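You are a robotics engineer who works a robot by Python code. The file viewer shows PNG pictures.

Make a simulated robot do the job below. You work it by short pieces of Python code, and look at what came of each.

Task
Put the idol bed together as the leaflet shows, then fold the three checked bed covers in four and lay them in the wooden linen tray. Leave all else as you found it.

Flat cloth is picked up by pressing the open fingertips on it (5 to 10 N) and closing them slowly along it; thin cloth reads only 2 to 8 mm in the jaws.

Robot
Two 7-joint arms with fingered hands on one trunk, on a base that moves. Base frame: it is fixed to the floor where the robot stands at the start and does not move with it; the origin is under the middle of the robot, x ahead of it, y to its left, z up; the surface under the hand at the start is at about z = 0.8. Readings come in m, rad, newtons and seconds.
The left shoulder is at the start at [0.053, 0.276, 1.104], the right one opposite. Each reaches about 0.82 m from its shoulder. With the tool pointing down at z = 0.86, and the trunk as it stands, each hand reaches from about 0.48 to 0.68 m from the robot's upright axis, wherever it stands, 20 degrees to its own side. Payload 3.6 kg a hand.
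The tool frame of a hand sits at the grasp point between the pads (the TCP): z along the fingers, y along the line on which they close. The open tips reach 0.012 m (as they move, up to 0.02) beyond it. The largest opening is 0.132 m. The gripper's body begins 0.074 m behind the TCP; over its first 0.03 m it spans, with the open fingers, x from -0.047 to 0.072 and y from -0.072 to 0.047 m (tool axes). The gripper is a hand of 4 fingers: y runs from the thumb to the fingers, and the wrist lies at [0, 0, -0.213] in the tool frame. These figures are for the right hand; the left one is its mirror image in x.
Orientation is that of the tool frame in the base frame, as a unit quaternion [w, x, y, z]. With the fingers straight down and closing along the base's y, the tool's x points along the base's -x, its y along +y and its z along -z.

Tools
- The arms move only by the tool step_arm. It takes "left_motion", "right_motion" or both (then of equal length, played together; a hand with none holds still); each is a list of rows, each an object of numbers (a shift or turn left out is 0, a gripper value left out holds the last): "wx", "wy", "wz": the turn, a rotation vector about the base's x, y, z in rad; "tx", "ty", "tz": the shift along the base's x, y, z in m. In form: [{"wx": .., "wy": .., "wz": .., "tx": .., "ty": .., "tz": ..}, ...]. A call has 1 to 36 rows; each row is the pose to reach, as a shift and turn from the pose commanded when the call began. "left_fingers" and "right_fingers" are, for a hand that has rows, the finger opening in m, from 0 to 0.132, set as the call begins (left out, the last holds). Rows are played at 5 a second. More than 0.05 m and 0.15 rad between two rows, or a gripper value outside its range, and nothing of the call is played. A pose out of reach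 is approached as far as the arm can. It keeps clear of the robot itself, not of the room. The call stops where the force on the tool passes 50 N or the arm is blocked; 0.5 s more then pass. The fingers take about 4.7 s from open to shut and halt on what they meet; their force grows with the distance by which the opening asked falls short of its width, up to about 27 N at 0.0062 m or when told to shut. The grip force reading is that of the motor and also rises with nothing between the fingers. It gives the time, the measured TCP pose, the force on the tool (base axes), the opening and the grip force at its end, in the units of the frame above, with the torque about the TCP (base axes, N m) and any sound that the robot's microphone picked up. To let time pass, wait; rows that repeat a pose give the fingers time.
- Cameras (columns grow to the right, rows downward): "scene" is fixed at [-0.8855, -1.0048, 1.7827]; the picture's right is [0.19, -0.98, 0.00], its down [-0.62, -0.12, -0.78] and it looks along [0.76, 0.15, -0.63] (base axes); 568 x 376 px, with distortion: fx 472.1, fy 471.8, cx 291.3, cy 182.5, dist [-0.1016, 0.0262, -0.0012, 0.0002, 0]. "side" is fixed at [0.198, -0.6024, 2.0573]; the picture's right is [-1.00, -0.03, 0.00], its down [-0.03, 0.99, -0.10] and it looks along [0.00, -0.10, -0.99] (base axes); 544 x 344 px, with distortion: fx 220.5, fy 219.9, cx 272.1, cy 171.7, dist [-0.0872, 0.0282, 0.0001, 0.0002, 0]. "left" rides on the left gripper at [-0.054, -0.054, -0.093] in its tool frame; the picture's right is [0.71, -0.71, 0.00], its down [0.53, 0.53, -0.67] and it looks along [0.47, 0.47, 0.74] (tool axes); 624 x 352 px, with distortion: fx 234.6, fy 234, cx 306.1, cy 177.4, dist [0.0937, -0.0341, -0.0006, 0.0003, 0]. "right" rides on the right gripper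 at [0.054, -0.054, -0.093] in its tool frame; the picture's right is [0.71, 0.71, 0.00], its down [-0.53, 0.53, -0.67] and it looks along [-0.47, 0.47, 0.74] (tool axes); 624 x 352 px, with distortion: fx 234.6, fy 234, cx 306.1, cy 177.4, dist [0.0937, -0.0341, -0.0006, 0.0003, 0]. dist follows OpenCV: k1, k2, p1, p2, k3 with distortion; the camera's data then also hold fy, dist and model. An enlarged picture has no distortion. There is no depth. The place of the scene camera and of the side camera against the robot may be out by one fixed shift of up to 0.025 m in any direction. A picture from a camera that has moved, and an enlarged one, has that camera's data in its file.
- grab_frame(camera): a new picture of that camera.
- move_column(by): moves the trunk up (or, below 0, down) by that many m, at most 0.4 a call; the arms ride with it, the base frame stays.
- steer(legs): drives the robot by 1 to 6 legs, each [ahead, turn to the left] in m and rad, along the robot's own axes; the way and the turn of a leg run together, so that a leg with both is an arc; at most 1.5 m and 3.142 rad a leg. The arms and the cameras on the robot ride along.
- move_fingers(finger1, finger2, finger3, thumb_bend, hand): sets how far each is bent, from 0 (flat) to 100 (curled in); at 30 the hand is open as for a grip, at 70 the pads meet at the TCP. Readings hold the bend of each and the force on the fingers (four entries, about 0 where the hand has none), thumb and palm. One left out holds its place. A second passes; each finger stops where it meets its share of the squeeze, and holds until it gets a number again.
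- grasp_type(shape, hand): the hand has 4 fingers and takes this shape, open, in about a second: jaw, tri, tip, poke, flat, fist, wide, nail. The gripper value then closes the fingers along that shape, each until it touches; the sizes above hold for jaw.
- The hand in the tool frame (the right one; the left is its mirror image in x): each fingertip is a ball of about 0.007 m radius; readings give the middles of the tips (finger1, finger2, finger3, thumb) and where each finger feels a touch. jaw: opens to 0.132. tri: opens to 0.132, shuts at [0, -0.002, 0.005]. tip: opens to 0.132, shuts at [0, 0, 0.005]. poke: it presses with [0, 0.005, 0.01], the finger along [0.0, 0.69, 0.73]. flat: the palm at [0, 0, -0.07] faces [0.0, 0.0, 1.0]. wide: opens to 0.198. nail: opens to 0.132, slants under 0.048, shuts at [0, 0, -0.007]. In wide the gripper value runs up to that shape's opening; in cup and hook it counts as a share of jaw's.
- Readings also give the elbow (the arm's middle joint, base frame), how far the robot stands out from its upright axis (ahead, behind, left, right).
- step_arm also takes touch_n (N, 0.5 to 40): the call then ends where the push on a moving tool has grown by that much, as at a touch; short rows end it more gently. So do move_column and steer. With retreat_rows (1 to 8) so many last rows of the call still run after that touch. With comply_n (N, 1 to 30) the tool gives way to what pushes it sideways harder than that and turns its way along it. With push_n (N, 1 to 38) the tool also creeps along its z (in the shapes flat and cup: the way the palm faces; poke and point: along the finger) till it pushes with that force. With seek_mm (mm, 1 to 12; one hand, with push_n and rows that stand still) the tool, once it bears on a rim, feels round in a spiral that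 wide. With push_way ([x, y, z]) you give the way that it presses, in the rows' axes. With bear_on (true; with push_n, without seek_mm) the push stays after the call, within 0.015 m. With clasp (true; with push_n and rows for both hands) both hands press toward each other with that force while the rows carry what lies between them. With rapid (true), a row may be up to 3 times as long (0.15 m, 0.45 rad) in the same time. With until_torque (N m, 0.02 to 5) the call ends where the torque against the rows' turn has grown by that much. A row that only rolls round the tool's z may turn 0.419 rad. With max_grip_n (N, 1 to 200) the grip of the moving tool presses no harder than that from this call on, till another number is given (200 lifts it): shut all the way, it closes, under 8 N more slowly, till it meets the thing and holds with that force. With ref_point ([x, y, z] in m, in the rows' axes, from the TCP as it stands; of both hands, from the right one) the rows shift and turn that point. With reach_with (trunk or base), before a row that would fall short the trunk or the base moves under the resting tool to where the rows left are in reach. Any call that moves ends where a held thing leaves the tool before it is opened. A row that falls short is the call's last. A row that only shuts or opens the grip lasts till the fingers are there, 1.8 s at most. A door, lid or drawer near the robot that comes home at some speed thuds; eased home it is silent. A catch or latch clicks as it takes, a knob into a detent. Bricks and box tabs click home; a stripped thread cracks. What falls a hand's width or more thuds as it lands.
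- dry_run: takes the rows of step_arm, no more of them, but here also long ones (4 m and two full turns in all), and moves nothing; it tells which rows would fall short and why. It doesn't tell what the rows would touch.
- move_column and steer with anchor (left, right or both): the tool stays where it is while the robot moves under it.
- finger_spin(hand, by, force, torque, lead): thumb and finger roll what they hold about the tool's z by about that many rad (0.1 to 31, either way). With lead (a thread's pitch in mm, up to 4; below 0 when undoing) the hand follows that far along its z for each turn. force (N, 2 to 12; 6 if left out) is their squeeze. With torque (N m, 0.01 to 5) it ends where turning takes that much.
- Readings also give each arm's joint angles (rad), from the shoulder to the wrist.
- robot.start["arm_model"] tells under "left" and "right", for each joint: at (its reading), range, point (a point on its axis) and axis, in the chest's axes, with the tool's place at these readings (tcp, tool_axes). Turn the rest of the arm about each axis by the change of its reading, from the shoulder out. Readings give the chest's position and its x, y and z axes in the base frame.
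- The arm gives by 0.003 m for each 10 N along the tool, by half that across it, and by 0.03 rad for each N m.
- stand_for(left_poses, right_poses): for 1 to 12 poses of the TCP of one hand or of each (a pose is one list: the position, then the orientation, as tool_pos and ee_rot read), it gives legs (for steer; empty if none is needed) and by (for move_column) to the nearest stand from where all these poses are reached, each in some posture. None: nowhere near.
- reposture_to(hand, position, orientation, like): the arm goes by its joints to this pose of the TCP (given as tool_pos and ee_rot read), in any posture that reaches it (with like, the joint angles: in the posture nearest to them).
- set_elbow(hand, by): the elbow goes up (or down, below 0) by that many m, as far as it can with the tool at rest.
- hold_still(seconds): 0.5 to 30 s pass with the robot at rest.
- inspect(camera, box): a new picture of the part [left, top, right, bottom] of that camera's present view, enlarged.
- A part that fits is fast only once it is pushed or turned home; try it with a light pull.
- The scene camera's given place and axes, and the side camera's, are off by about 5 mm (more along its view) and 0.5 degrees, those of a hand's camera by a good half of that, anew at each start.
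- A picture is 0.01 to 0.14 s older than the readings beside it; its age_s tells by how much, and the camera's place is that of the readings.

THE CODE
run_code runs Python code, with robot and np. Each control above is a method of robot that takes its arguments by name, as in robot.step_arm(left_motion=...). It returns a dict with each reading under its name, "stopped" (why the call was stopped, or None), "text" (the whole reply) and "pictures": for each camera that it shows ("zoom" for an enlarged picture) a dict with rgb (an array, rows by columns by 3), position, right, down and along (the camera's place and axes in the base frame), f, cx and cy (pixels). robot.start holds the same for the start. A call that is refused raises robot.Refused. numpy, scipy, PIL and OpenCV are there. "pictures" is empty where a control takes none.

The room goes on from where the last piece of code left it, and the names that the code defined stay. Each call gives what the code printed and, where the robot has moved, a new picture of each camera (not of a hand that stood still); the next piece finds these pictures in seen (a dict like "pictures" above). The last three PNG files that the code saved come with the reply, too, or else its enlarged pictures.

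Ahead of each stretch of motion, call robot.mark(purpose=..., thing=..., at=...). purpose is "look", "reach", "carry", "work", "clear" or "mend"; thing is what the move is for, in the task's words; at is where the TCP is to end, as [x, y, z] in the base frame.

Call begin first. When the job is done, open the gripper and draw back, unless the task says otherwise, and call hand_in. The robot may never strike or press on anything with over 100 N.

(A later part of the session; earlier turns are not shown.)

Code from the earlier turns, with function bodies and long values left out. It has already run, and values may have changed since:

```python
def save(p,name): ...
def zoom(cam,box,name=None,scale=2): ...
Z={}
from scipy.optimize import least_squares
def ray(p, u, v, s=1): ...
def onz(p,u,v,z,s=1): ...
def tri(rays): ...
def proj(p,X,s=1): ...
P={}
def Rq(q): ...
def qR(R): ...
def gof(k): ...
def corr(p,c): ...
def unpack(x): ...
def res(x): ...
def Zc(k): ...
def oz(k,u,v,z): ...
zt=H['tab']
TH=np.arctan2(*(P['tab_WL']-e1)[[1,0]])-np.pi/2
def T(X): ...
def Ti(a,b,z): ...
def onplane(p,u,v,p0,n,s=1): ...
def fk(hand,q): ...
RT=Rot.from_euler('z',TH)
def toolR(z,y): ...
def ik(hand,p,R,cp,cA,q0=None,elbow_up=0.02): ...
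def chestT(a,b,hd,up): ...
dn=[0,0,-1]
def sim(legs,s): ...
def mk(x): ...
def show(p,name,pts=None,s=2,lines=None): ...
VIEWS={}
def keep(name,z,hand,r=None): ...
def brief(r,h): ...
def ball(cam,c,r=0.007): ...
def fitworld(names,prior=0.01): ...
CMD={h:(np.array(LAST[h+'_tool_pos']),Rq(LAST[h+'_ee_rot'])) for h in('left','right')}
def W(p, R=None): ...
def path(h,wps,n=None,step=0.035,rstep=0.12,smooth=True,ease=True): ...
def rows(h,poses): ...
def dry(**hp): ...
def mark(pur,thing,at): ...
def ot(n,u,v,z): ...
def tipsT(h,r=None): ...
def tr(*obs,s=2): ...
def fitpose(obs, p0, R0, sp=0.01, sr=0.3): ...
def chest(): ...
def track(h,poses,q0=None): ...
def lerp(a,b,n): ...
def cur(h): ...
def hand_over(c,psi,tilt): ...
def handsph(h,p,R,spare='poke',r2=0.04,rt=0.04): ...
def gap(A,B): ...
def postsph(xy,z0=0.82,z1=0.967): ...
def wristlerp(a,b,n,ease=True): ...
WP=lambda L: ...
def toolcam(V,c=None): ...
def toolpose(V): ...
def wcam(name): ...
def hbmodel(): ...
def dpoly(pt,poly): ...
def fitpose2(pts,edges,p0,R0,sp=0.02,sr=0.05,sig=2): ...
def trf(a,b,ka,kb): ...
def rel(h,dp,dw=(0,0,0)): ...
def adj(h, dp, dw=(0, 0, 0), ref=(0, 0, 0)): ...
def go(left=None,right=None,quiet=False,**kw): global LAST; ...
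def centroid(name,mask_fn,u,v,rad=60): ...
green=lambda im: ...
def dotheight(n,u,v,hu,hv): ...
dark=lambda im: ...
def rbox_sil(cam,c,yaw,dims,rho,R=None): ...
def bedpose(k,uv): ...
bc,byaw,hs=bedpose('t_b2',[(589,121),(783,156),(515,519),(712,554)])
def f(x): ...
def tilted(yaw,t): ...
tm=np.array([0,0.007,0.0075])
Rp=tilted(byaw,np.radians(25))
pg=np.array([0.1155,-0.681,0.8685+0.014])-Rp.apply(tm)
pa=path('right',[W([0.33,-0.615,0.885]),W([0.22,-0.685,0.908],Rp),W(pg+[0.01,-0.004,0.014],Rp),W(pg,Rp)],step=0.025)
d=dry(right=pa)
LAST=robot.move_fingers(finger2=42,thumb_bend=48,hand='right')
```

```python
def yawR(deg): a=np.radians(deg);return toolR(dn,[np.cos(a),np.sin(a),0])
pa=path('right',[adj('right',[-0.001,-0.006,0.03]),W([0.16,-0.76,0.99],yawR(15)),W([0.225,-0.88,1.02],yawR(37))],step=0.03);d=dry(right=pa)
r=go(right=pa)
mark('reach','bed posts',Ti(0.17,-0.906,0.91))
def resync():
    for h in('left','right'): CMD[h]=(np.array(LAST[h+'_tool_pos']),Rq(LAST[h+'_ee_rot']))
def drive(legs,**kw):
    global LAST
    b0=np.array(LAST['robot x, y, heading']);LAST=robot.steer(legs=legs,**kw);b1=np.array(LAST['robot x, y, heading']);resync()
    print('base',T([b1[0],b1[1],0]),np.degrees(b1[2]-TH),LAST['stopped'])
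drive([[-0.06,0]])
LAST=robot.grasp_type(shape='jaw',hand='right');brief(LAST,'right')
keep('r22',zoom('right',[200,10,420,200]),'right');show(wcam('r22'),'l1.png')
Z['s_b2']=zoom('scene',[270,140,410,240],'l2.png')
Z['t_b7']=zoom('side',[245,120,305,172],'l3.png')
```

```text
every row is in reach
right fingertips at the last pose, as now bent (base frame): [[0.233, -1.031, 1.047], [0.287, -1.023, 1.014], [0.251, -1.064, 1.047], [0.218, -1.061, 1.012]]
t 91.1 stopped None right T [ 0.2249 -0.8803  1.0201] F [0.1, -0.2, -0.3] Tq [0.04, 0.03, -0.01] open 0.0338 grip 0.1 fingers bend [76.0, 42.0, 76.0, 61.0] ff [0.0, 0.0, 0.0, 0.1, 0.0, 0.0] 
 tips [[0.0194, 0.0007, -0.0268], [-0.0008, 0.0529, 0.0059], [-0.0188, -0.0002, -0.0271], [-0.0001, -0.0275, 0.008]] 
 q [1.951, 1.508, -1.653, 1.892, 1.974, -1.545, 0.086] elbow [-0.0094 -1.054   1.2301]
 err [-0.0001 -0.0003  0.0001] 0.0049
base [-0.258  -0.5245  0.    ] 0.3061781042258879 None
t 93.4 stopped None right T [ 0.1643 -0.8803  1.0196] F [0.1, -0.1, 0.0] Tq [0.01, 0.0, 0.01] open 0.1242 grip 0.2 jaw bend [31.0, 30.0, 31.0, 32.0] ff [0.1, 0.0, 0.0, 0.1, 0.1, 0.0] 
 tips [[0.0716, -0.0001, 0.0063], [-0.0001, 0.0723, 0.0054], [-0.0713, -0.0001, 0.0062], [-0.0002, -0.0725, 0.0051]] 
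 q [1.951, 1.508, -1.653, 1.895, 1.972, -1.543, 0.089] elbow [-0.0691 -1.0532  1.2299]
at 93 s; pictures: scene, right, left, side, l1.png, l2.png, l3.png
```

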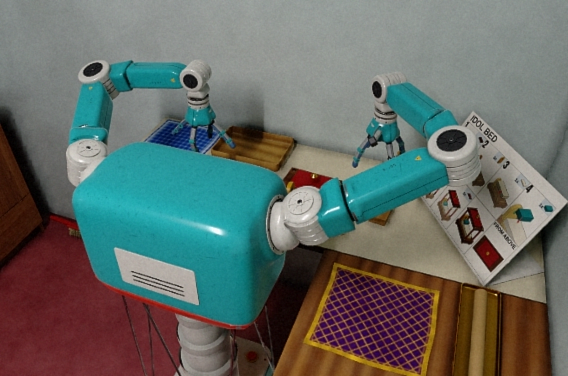

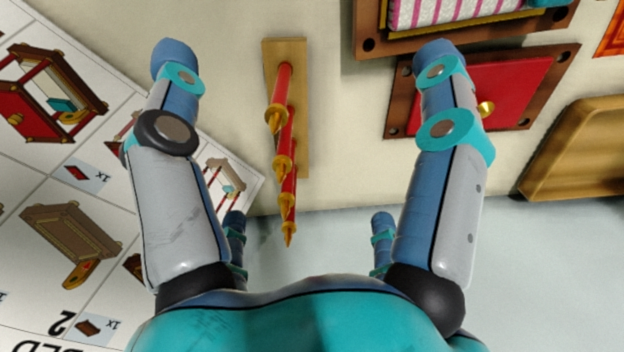

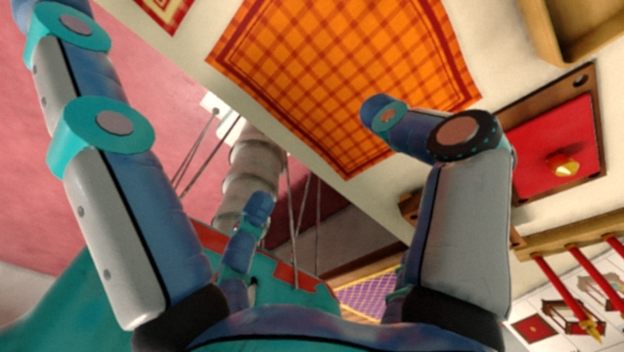

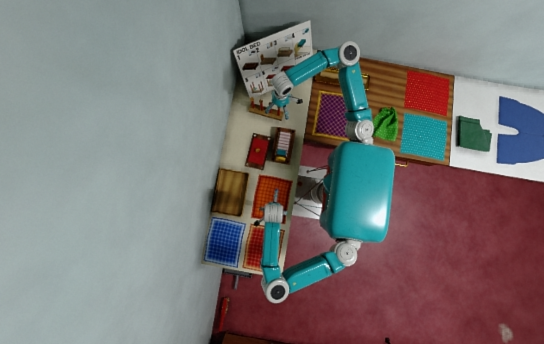

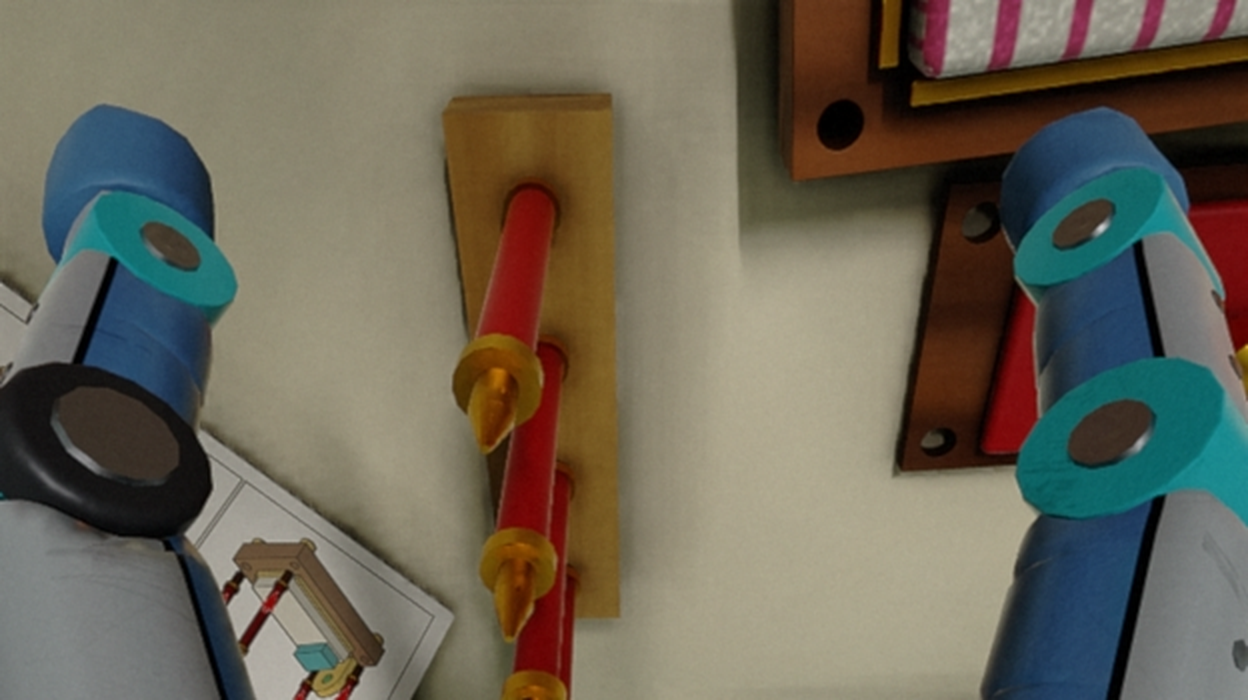

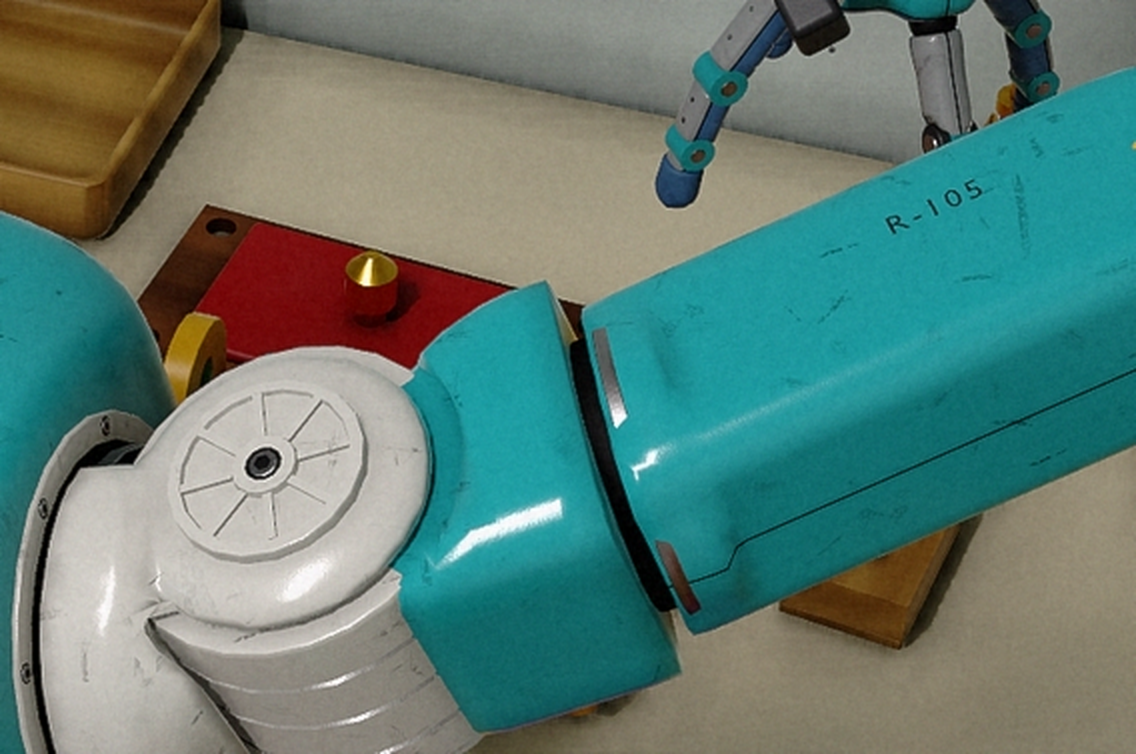

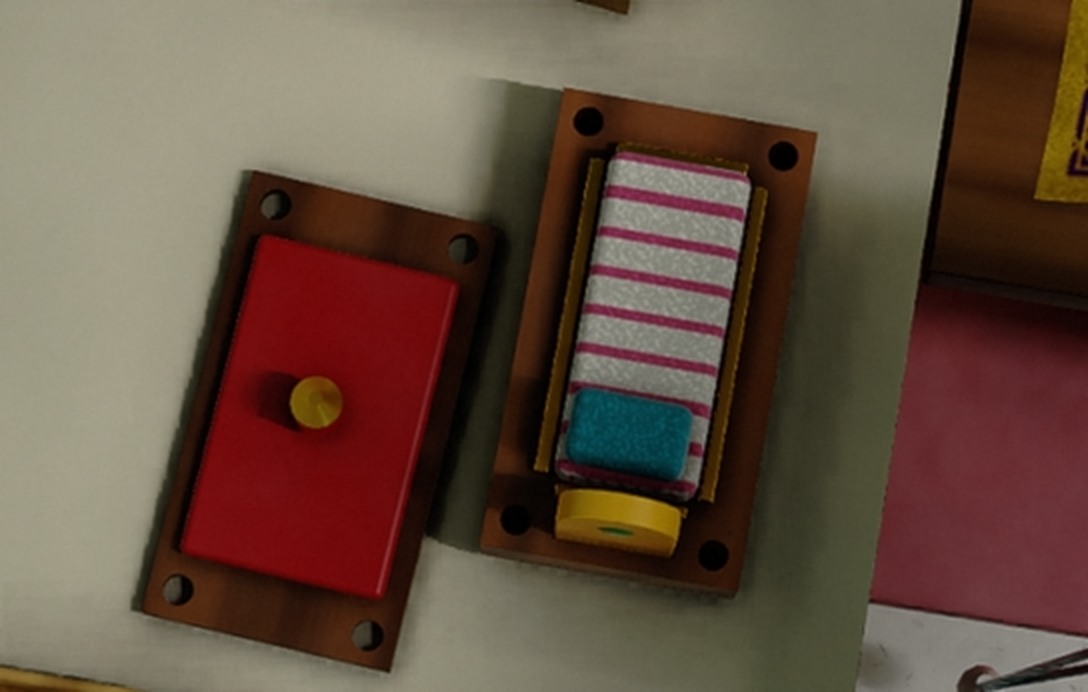

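```python
def circ(c,r,R=None,n=36):
    t=np.linspace(0,2*np.pi,n+1);q=np.c_[r*np.cos(t),r*np.sin(t),0*t];return np.array(c)+(q if R is None else R.apply(q))
ax=P['p1']*[1,1,0];c=Zc('s_post')
for nm,(u,v) in dict(tip=(621,285),topface=(612,346),).items():
    X,e=tri([ray(c,u,v,2),(ax,np.array([0,0,1.]))]);print(nm,X[2]-zt-0.02,e)
fr=ax-0.01*np.array([0.998,-0.057,0])
for nm,(u,v) in dict(topc_top=(610,364),topc_bot=(608,376),botc_top=(569,618),botc_bot=(568,628)).items():
    X,e=tri([ray(c,u,v,2),(fr,np.array([0,0,1.]))]);print(nm,X[2]-zt-0.02,e)
keep('r23',zoom('right',[245,50,325,150]),'right');cam=wcam('r23')
zr=0.799
print('tip',ot('r22',487,453,zr+0.1705),'base',ot('r22',531,213,zr+0.025),'collar',ot('r22',496,388,zr+0.02+0.124),'FW',ot('r22',840,124,zr+0.043),'tip2',ot('r22',510,641,zr+0.1705),'can',ot('r22',937,441,zr+0.008),ot('r22',982,221,zr+0.008))
show(cam,'l1.png')
```

```text
tip 0.15004038186556193 6.108106150255776e-06
topface 0.1246690054202141 0.00020319348801726164
topc_top 0.12498922880876352 0.00037322599147190054
topc_bot 0.11992088886655485 0.000376385923284108
botc_top 0.01224187971649517 0.000665672629544702
botc_bot 0.007600917104121158 0.0007803407901936631
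tip [ 0.1709 -0.9056  0.9695] base [ 0.1748 -0.9079  0.824 ] collar [ 0.1715 -0.9066  0.943 ] FW [ 0.1582 -0.8169  0.842 ] tip2 [ 0.2195 -0.9119  0.9695] can [ 0.2875 -0.7687  0.807 ] [ 0.2037 -0.7625  0.807 ]
at 93 s; pictures: l1.png
```

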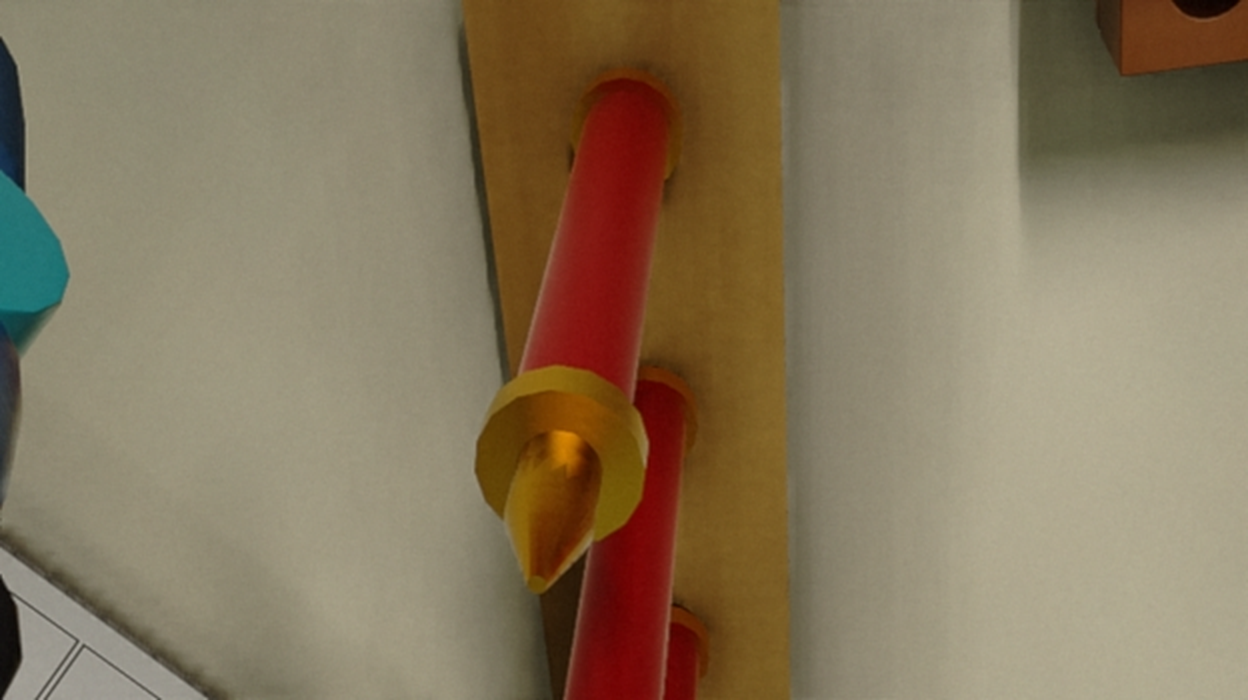

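```python
b_=ot('r23',626,129,0.8312);c_=ot('r23',561,470,0.944);t_=ot('r23',537,583,0.969);print(b_,c_,t_)
g=np.array([0.1718,-0.9068,0.912])
pa=path('right',[W([g[0],g[1],1.0],yawR(37)),W([g[0],g[1],0.96]),W(g)],n=18);d=dry(right=pa)
mark('reach','first bed post',Ti(*g))
r=go(right=pa,right_fingers=0.036,max_grip_n=200)
keep('r24',zoom('right',[215,50,405,250]),'right');show(toolcam(VIEWS['r24']),'l1.png',LAST['right_fingertips'],lines=[[[0,0,-0.06],[0,0,0.1]]])
```

```text
[ 0.1716 -0.9065  0.8312] [ 0.1713 -0.9061  0.944 ] [ 0.1702 -0.9059  0.969 ]
every row is in reach
right fingertips at the last pose, as now bent (base frame): [[0.151, -1.005, 0.907], [0.249, -1.031, 0.907], [0.22, -1.129, 0.907], [0.122, -1.102, 0.907]]
t 97.3 stopped None right T [ 0.1715 -0.9072  0.912 ] F [0.1, 0.0, -0.1] Tq [0.0, 0.0, 0.0] open 0.0365 grip 0.1 jaw bend [59.0, 59.0, 59.0, 59.0] ff [0.0, 0.1, 0.0, 0.0, 0.0, 0.0] 
 tips [[0.0241, -0.0005, 0.0048], [-0.0007, 0.0246, 0.0052], [-0.0241, 0.0, 0.005], [-0.0001, -0.0254, 0.0043]] 
 q [1.749, 1.51, -1.751, 1.927, 1.815, -1.295, 0.047] elbow [-0.0636 -1.0644  1.1972]
 err [-0.0003 -0.0004  0.    ] 0.0041
at 97 s; pictures: scene, right, side, l1.png
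```

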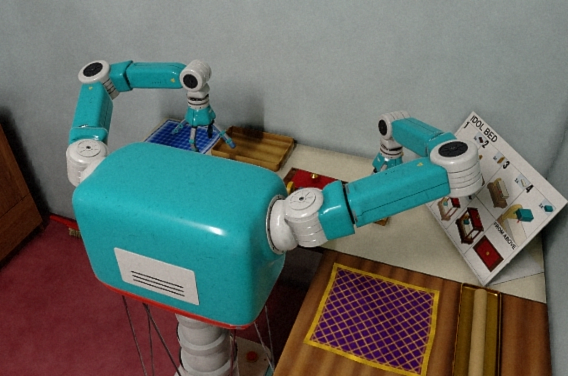

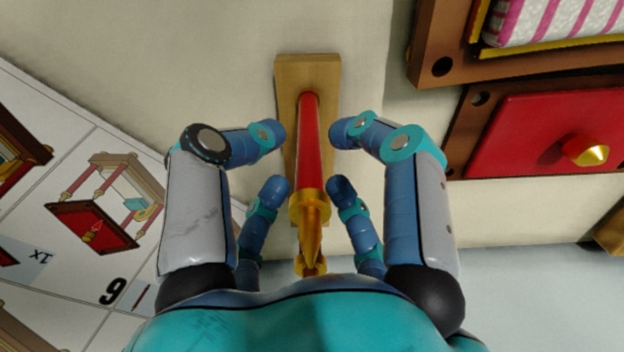

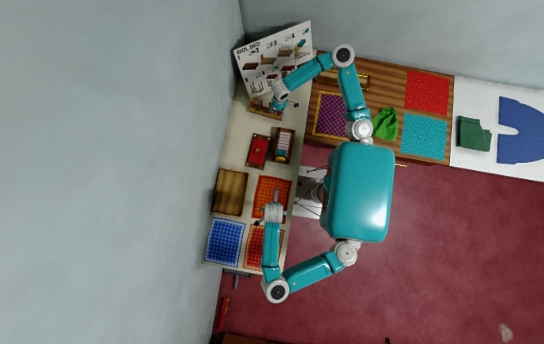

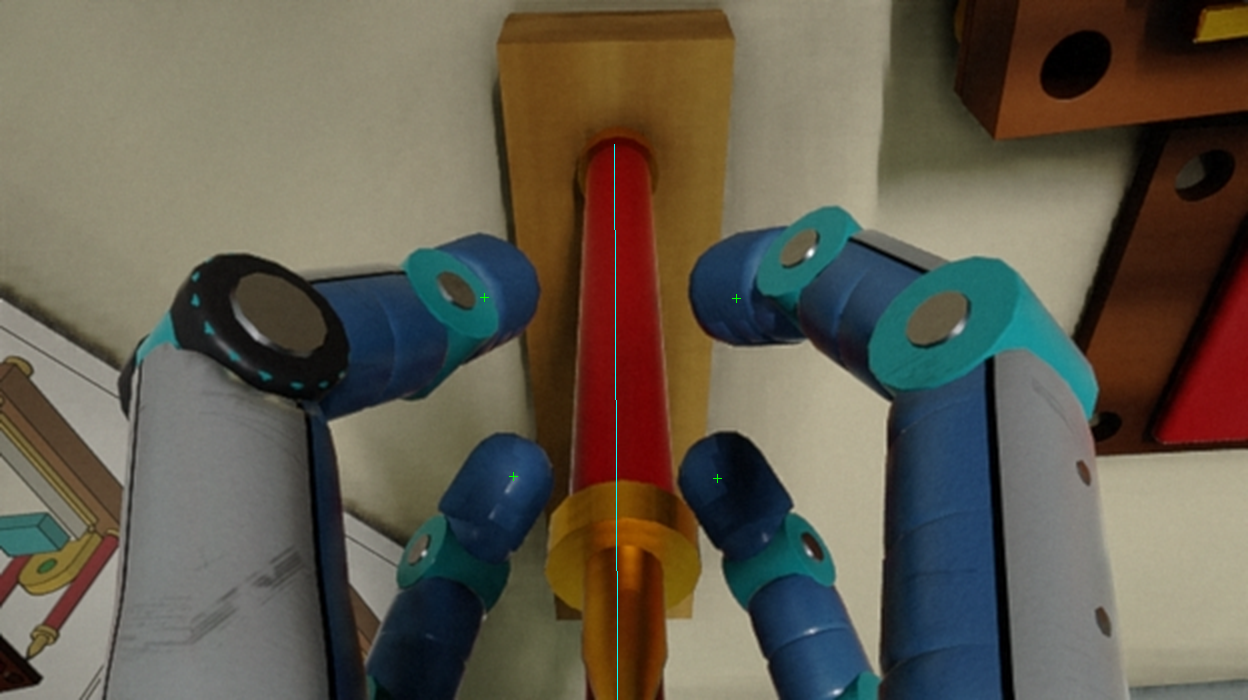

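```python
print(ot('r24',624,570,0.944),ot('r24',618,168,0.8312),tr(('r24',624,570),('r23',561,470)),tr(('r24',618,168),('r23',626,129)))
r=go(right=[adj('right',[0.0003,0.0006,0])]*3,right_fingers=0.004);print(r.get('right_touch'))
mark('carry','first bed post',Ti(0.075,-0.64,0.93))
r=go(right=[adj('right',[0,0,d]) for d in(0.003,0.008,0.016,0.026,0.036)],touch_n=5)
keep('r25',zoom('right',[215,50,405,250]),'right');show(toolcam(VIEWS['r25']),'l1.png',LAST['right_fingertips'],lines=[[[0,0,-0.06],[0,0,0.1]]])
```

```text
[ 0.1681 -0.906   0.944 ] [ 0.1694 -0.9062  0.8312] (array([ 0.1734, -0.9068,  0.9397]), np.float64(0.0002)) (array([ 0.1745, -0.9073,  0.8204]), np.float64(0.00059))
t 99.3 stopped None right T [ 0.1719 -0.9065  0.9114] F [0.0, 0.1, -0.1] Tq [0.0, 0.0, 0.0] open 0.0119 grip 18.9 jaw bend [68.0, 68.0, 69.0, 66.0] ff [16.3, 17.4, 15.2, 0.0, 18.0, 0.1] 
 tips [[0.0113, 0.0002, 0.0039], [0.0002, 0.0101, 0.0054], [-0.0095, 0.0001, 0.0039], [0.0004, -0.0101, 0.0045]] 
 q [1.747, 1.508, -1.751, 1.927, 1.813, -1.295, 0.049] elbow [-0.0628 -1.0634  1.1969]
 err [-0.0002 -0.0003 -0.0006] 0.0046
[[0.0079, 0.0005, 0.0045], [-0.0005, 0.0072, 0.0053], [-0.0058, 0.0002, 0.004], [-0.0003, -0.0073, 0.0038]]
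t 101.2 stopped None right T [ 0.172  -0.9061  0.9487] F [0.1, 0.1, -0.4] Tq [-0.02, 0.0, 0.0] open 0.0119 grip 18.9 jaw bend [68.0, 68.0, 69.0, 66.0] ff [16.3, 17.4, 15.2, 0.1, 18.1, 0.0] 
 tips [[0.0113, 0.0002, 0.0039], [0.0002, 0.0101, 0.0054], [-0.0095, 0.0001, 0.0039], [0.0004, -0.0101, 0.0045]] 
 q [1.801, 1.527, -1.703, 1.911, 1.864, -1.388, 0.035] elbow [-0.0689 -1.0632  1.2062]
 err [-0.0001  0.0001  0.0007] 0.0046
at 101 s; pictures: scene, right, side, l1.png
```

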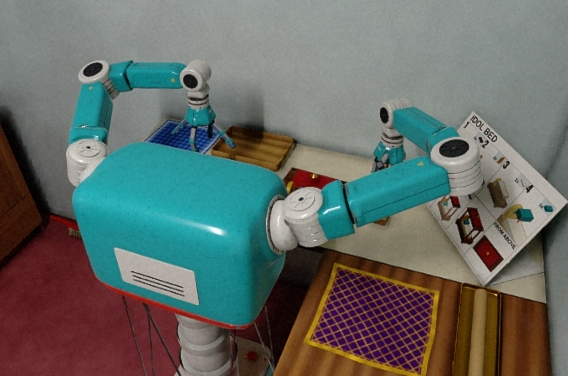

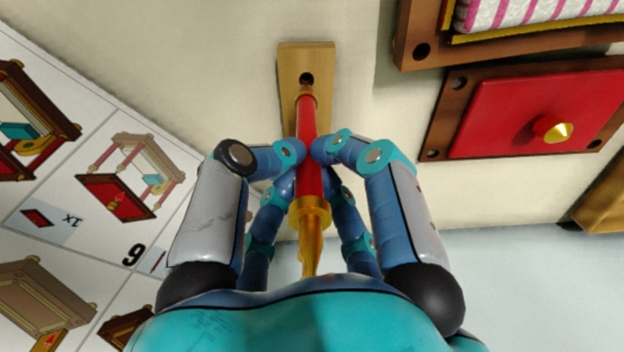

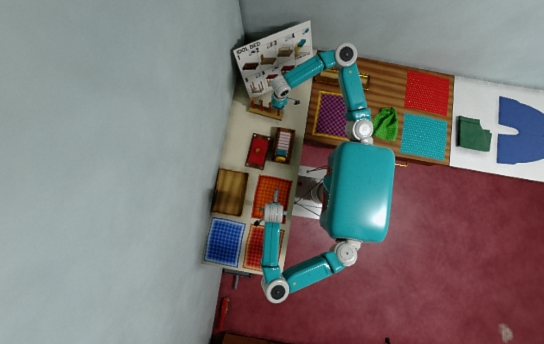

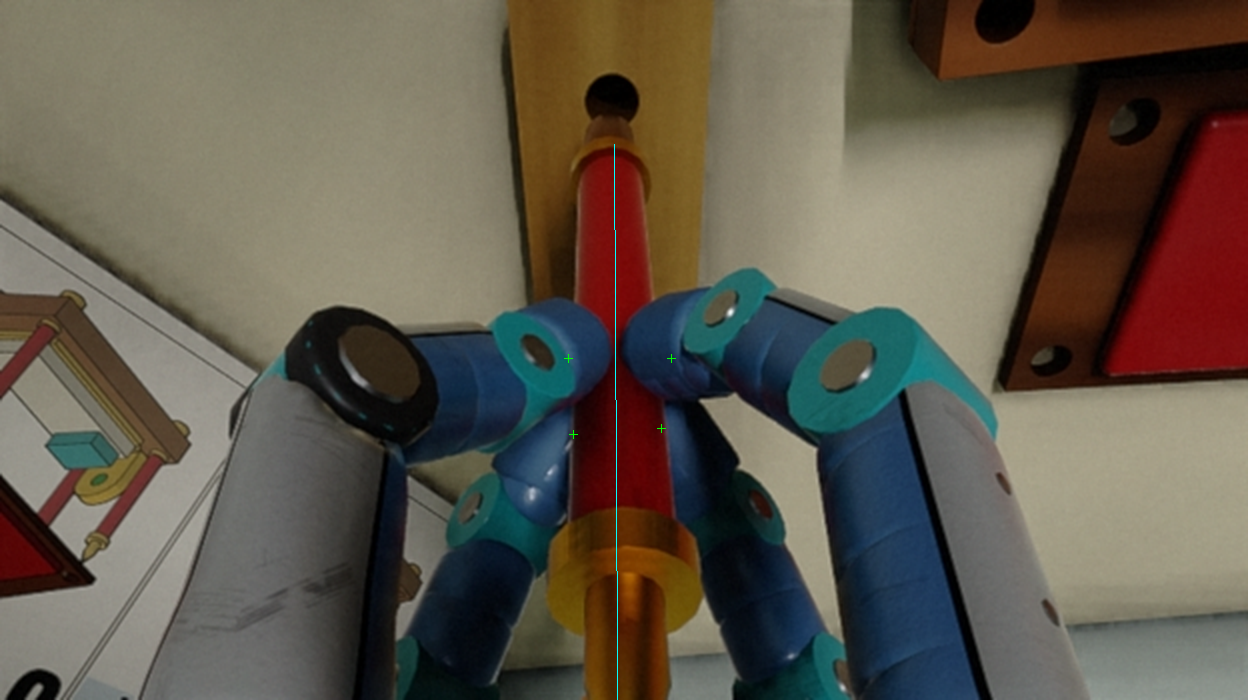

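```python
keep('r26',zoom('right',[280,60,335,125]),'right');show(wcam('r26'),'l1.png')
Z['t_p']=zoom('side',[258,92,302,125],'l2.png')
Z['s_p']=zoom('scene',[355,140,425,230],'l3.png')
```

```text
at 101 s; pictures: l1.png, l2.png, l3.png
```

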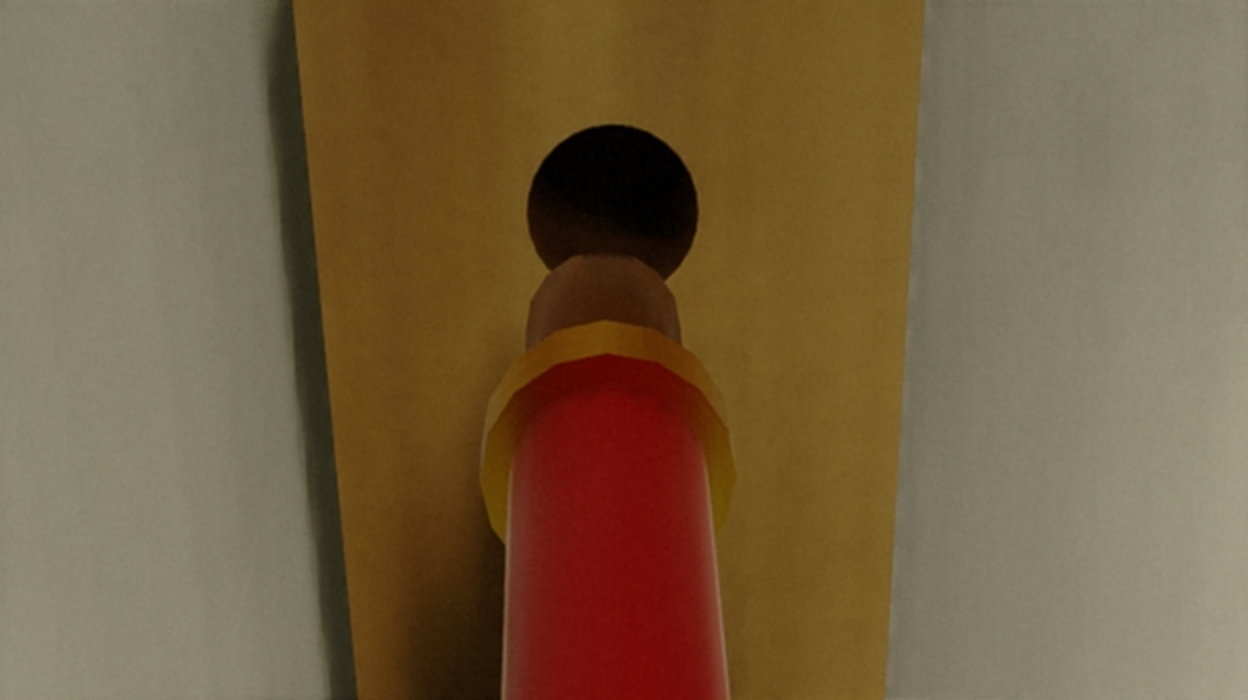

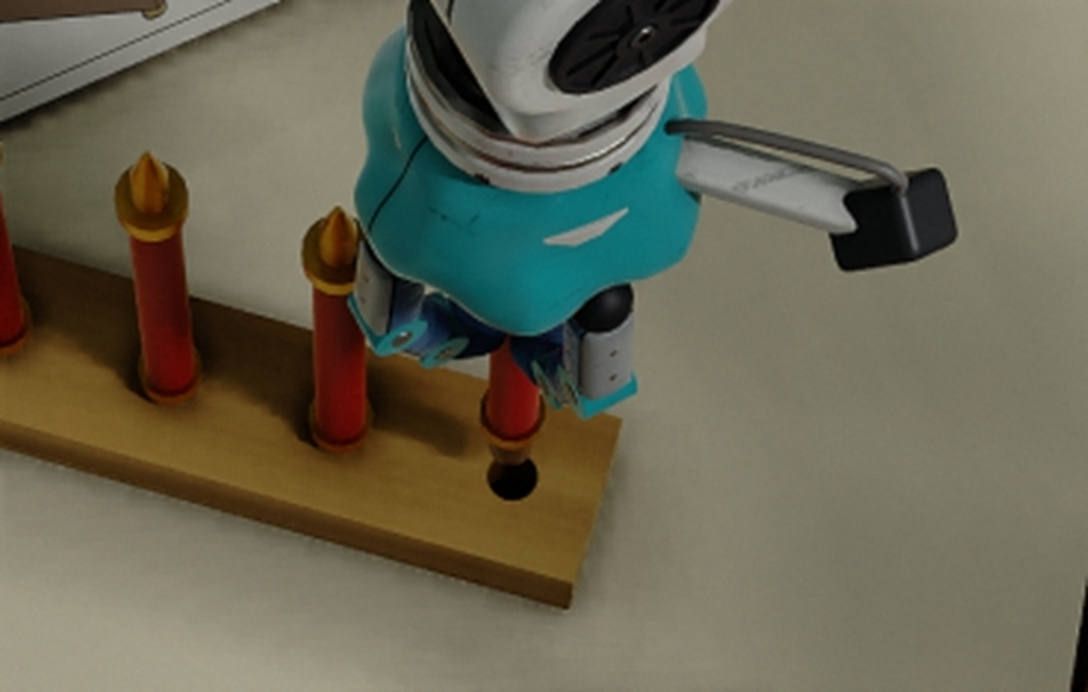

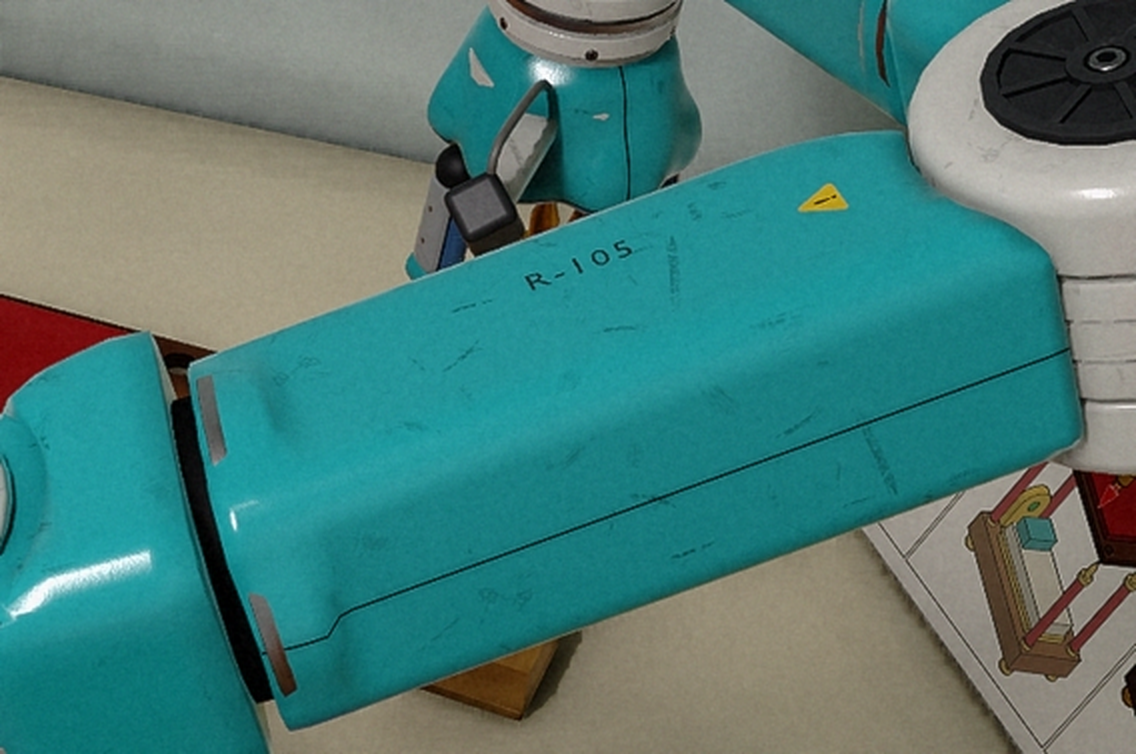

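```python
def postfit(nb,ub,nt,ut,tips=None,L=0.1125):
    tips=np.array(tips if tips is not None else LAST['right_fingertips'])
    g=np.array([(tips[0,0]+tips[2,0])/2,(tips[1,1]+tips[3,1])/2,tips[:,2].mean()])
    cb,ct=toolcam(VIEWS[nb]),toolcam(VIEWS[nt])
    def f(x):
        d=np.array([x[0],x[1],1.]);d/=np.linalg.norm(d);gg=g+[x[3],x[4],0]
        B=gg+d*x[2];Tt=B-d*L
        return np.r_[(proj(cb,B,2)[0]-ub)/3,(proj(ct,Tt,2)[0]-ut)/3,x[3:5]/0.0004]
    s=least_squares(f,[0.001,0.001,0.075,0.0001,0.0001],x_scale=[.01,.01,.001,.001,.001]);x=s.x;d=np.array([x[0],x[1],1.]);d/=np.linalg.norm(d)
    B=g+[x[3],x[4],0]+d*x[2];print('axis tilt deg',np.degrees(x[:2]),'collar',B,'off',x[3:5],np.round(s.fun,1));return B,d
B1,D1=postfit('r26',(608,475),'r25',(625,590))
pr,Rr=toolpose(VIEWS['r26']);print('collar world',T(pr+Rr.apply(B1)),'axis',RT.inv().apply(Rr.apply(D1)),'hole',[ot('r26',613,209,z) for z in(0.817,0.819,0.821)])
tcm=toolcam(VIEWS['r26'])
for dz in(0.022,0.024,0.026): print(dz,proj(tcm,circ(B1+D1*dz,0.004),2)[:,1].min(),proj(tcm,circ(B1+D1*(dz-0.002),0.006),2)[:,0].min(),proj(tcm,circ(B1+D1*(dz-0.002),0.006),2)[:,0].max())
print('collar w',np.ptp(proj(tcm,circ(B1,0.0095),2)[:,0]),'hole d',np.linalg.norm(ot('r26',527,209,0.819)-ot('r26',698,209,0.819)))
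tn=0.024
hov=np.array([0.0755,-0.641,0.842+0.010])-yawR(37).apply(B1+D1*tn)
pa=path('right',[W([0.165,-0.895,0.975]),W([0.12,-0.80,1.0]),W([0.075,-0.70,1.0]),W(hov+[0,0,0.012]),W(hov)],step=0.025);d=dry(right=pa);print(hov)
r=go(right=pa)
keep('r27',zoom('right',[270,50,345,125]),'right');show(wcam('r27'),'l1.png')
keep('l20',zoom('left',[360,160,460,240]),'left');show(wcam('l20'),'l2.png')
```

```text
axis tilt deg [-1.3993  0.1017] collar [-0.0011 -0.      0.0794] off [-0.0002 -0.0001] [ 0.1 -0.   0.3 -0.  -0.4 -0.4]
collar world [ 0.173  -0.9069  0.8692] axis [ 0.0209 -0.019  -0.9996] hole [array([ 0.1736, -0.9066,  0.817 ]), array([ 0.1729, -0.9065,  0.819 ]), array([ 0.1722, -0.9064,  0.821 ])]
0.022 301.7806827118568 525.2719968104648 682.9259342809568
0.024 291.99342674347724 525.4871519311677 681.9469129628011
0.026 282.3539164650922 525.6990724391513 680.9826120121339
collar w 270.547726320205 hole d 0.014428633042298033
every row is in reach
right fingertips at the last pose, as now bent (base frame): [[0.121, -0.779, 0.952], [0.135, -0.784, 0.951], [0.131, -0.797, 0.952], [0.117, -0.794, 0.952]]
[ 0.0745 -0.6397  0.9554]
t 104.7 stopped None right T [ 0.074  -0.6393  0.9549] F [0.0, 0.0, -0.3] Tq [0.0, 0.0, 0.01] open 0.0117 grip 19.1 jaw bend [68.0, 68.0, 69.0, 66.0] ff [15.9, 17.6, 14.1, 0.0, 18.0, 0.0] 
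 tips [[0.0113, 0.0002, 0.0039], [0.0002, 0.0101, 0.0054], [-0.0095, 0.0001, 0.0039], [0.0004, -0.0101, 0.0045]] 
 q [2.019, 0.925, -1.616, 2.187, 1.941, -1.239, 0.923] elbow [ 0.0459 -0.9158  1.2529]
 err [-0.0005  0.0004 -0.0005] 0.003
at 105 s; pictures: scene, right, side, l1.png, l2.png
```

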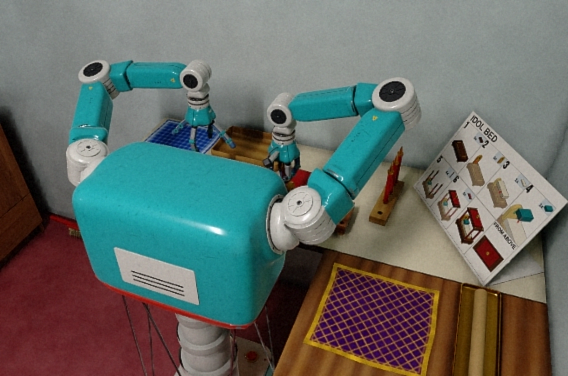

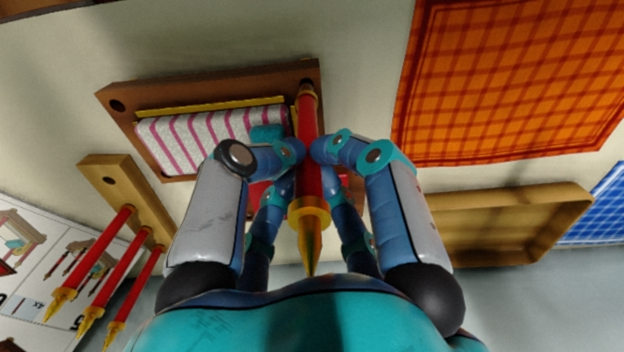

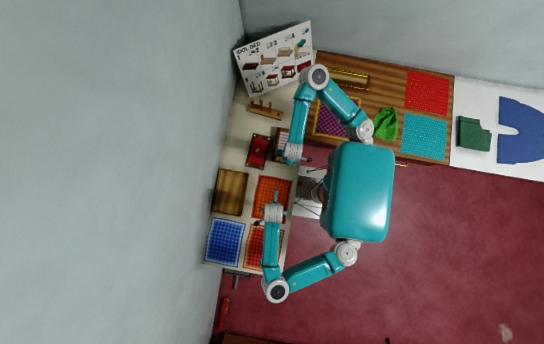

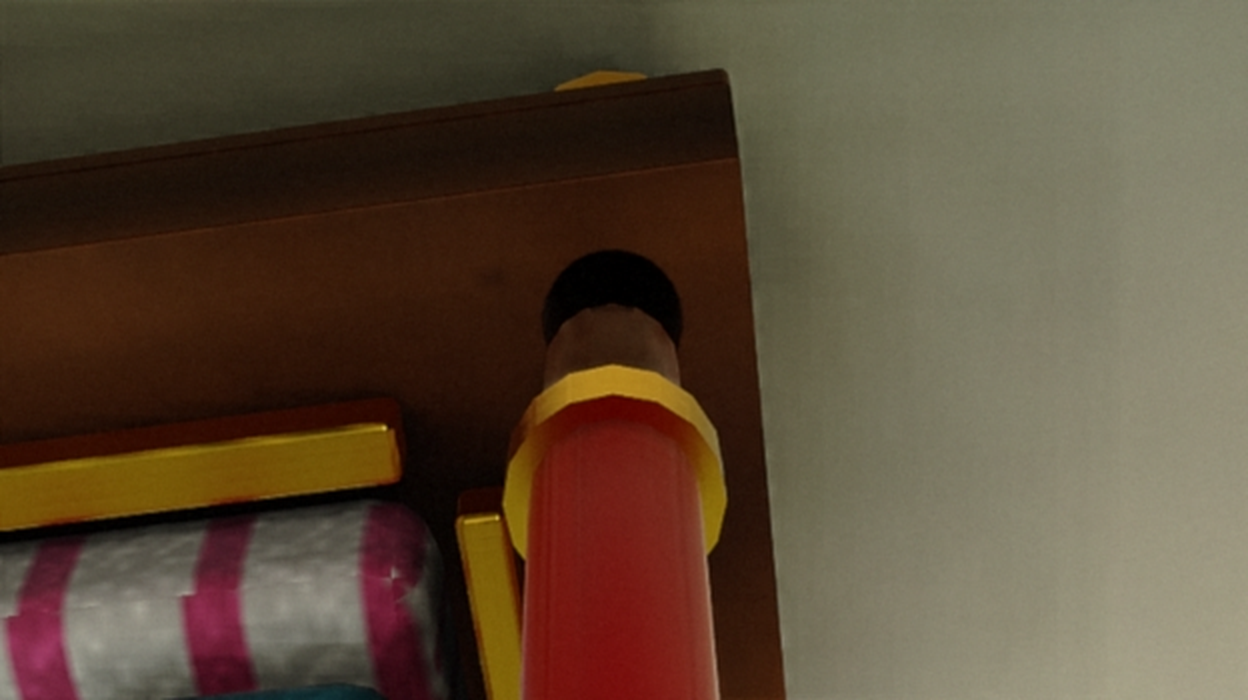

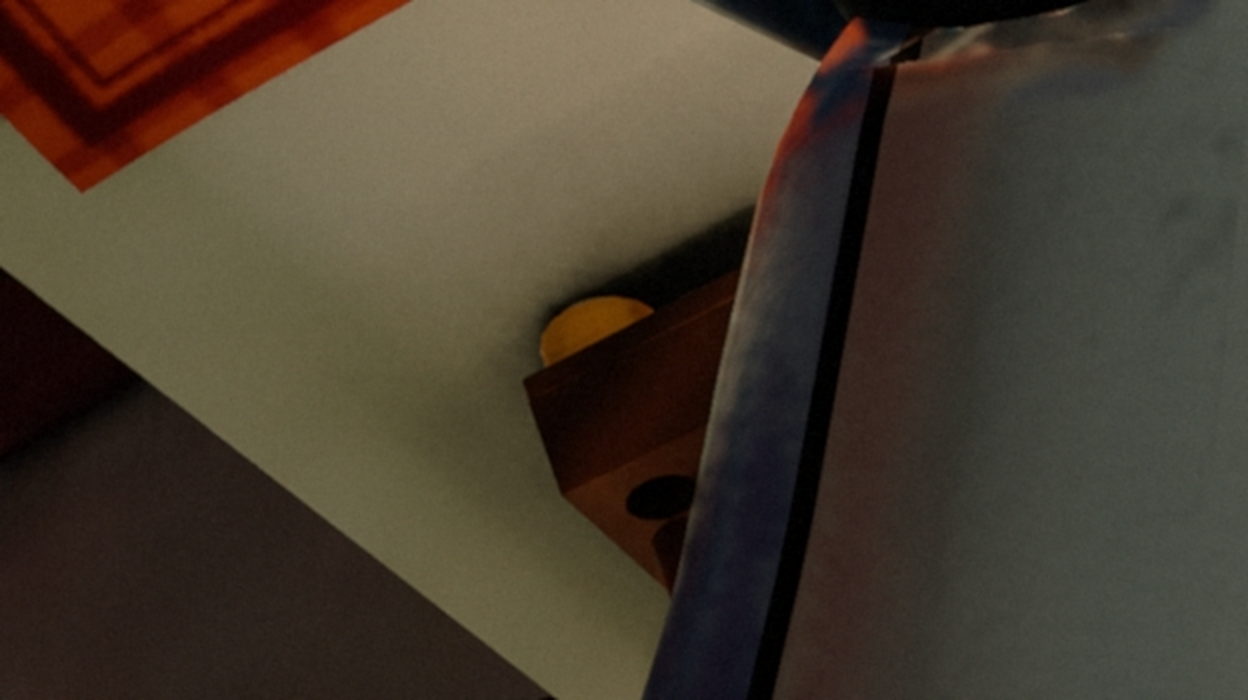

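```python
tn=0.0266
def postworld(n,B,D): 
    pr,Rr=toolpose(VIEWS[n]);return T(pr+Rr.apply(B+D*tn)),RT.inv().apply(Rr.apply(D))
E,ax=postworld('r27',B1,D1);print('end',E,'axis',ax,'end by pixel',ot('r27',612,371,E[2]))
for z in(0.840,0.842,0.844): print(ot('r27',612.5,321,z),np.linalg.norm(ot('r27',542,321,z)-ot('r27',683,321,z)))
keep('r28',zoom('right',[80,40,340,140]),'right');show(wcam('r28'),'l1.png')
keep('r29',zoom('right',[215,50,405,250]),'right');show(wcam('r29'),'l2.png')
```

```text
end [ 0.0749 -0.6406  0.8491] axis [ 0.0148 -0.0169 -0.9997] end by pixel [ 0.0743 -0.6399  0.8491]
[ 0.0733 -0.6397  0.84  ] 0.012995000315014485
[ 0.0725 -0.6396  0.842 ] 0.012871040673028317
[ 0.0718 -0.6395  0.844 ] 0.012747081031042043
at 105 s; pictures: l1.png, l2.png
```

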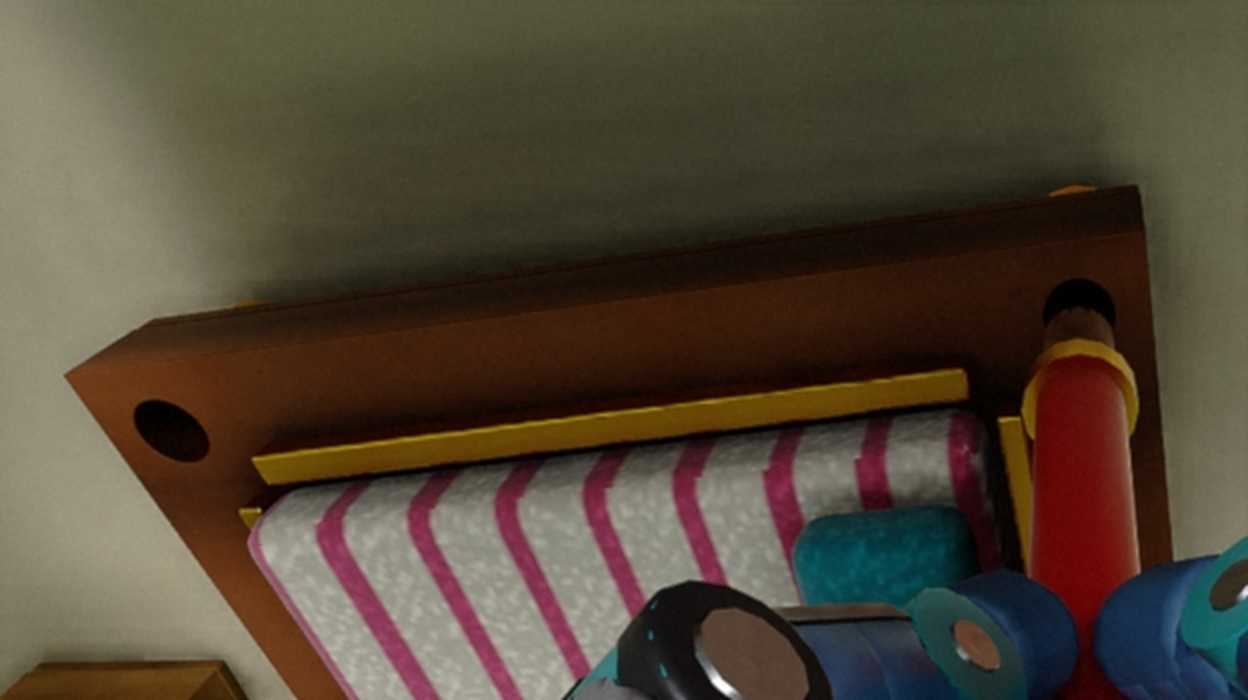

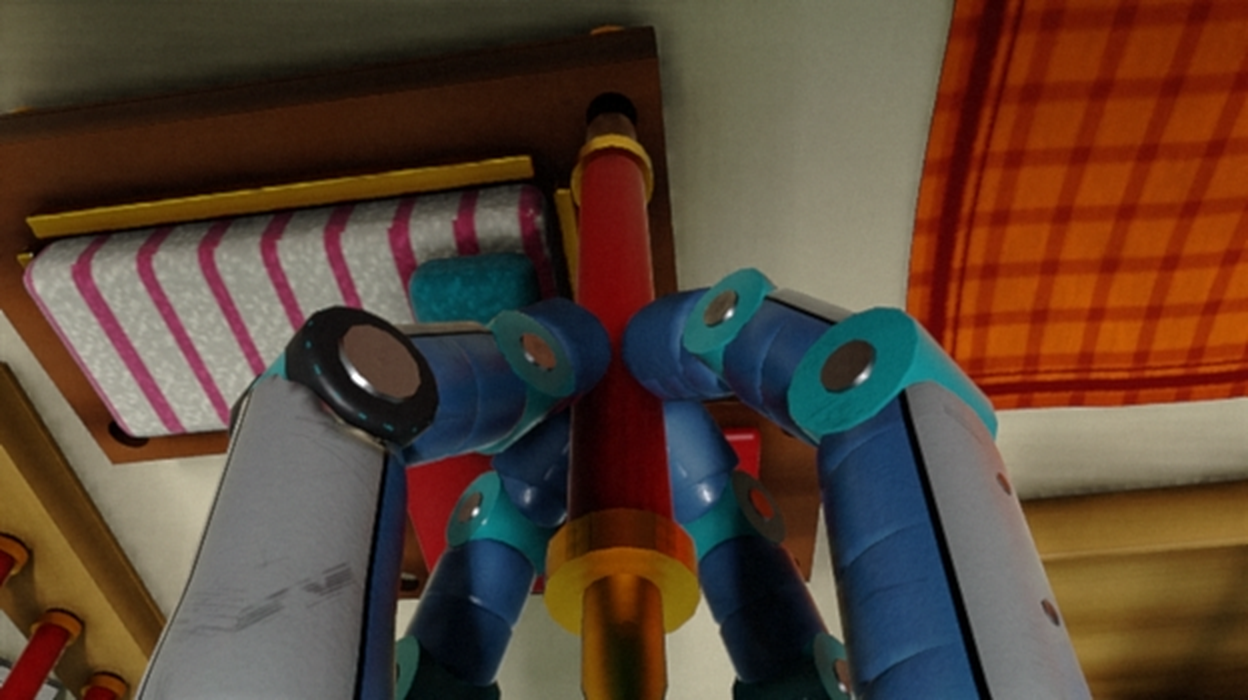

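```python
for z in(0.840,0.842,0.844): print(z,np.linalg.norm(ot('r28',171,431,z)-ot('r28',1079,314,z)))
B1,D1=postfit('r27',(614,503),'r29',(622,591))
E,ax=postworld('r27',B1,D1);print('end',E,'axis',ax,'end by pixel',ot('r27',612,371,E[2]))
def straighten(ax): return np.degrees(np.cross(ax,[0,0,-1.]))
zb=0.841
Hh=ot('r27',612.5,321,zb);Ep=ot('r27',612,371,E[2]);dp=Hh-Ep+[0,0,0.003];print(dp,straighten(ax))
mark('work','first bed post into its hole',Ti(0.074,-0.64,0.925))
r=go(right=path('right',[adj('right',dp,straighten(ax),B1+D1*tn)],n=3))
keep('r30',zoom('right',[280,62,335,112]),'right');show(wcam('r30'),'l1.png')
```

```text
0.84 0.17302760072378143
0.842 0.17137708599353707
0.844 0.16972657126329296
axis tilt deg [-1.1107  0.2704] collar [-0.0008  0.0001  0.0793] off [-0.0002 -0.0002] [ 0.2 -0.   0.5 -0.  -0.6 -0.5]
end [ 0.0748 -0.6401  0.8492] axis [ 0.0142 -0.0111 -0.9998] end by pixel [ 0.0742 -0.6399  0.8492]
[-0.0013  0.0002 -0.0052] [0.6353 0.811  0.    ]
t 105.8 stopped None right T [ 0.0743 -0.6407  0.9503] F [0.0, 0.1, -0.3] Tq [-0.01, 0.0, 0.0] open 0.0115 grip 18.5 jaw bend [68.0, 68.0, 69.0, 66.0] ff [15.7, 17.6, 13.5, 0.1, 18.0, 0.0] 
 tips [[0.0113, 0.0002, 0.0039], [0.0002, 0.0101, 0.0054], [-0.0095, 0.0001, 0.0039], [0.0004, -0.0101, 0.0045]] 
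 q [2.004, 0.927, -1.618, 2.185, 1.937, -1.232, 0.913] elbow [ 0.0471 -0.9178  1.2491]
 err [-0.0003 -0.0001  0.0001] 0.0042
at 106 s; pictures: scene, right, side, l1.png
```

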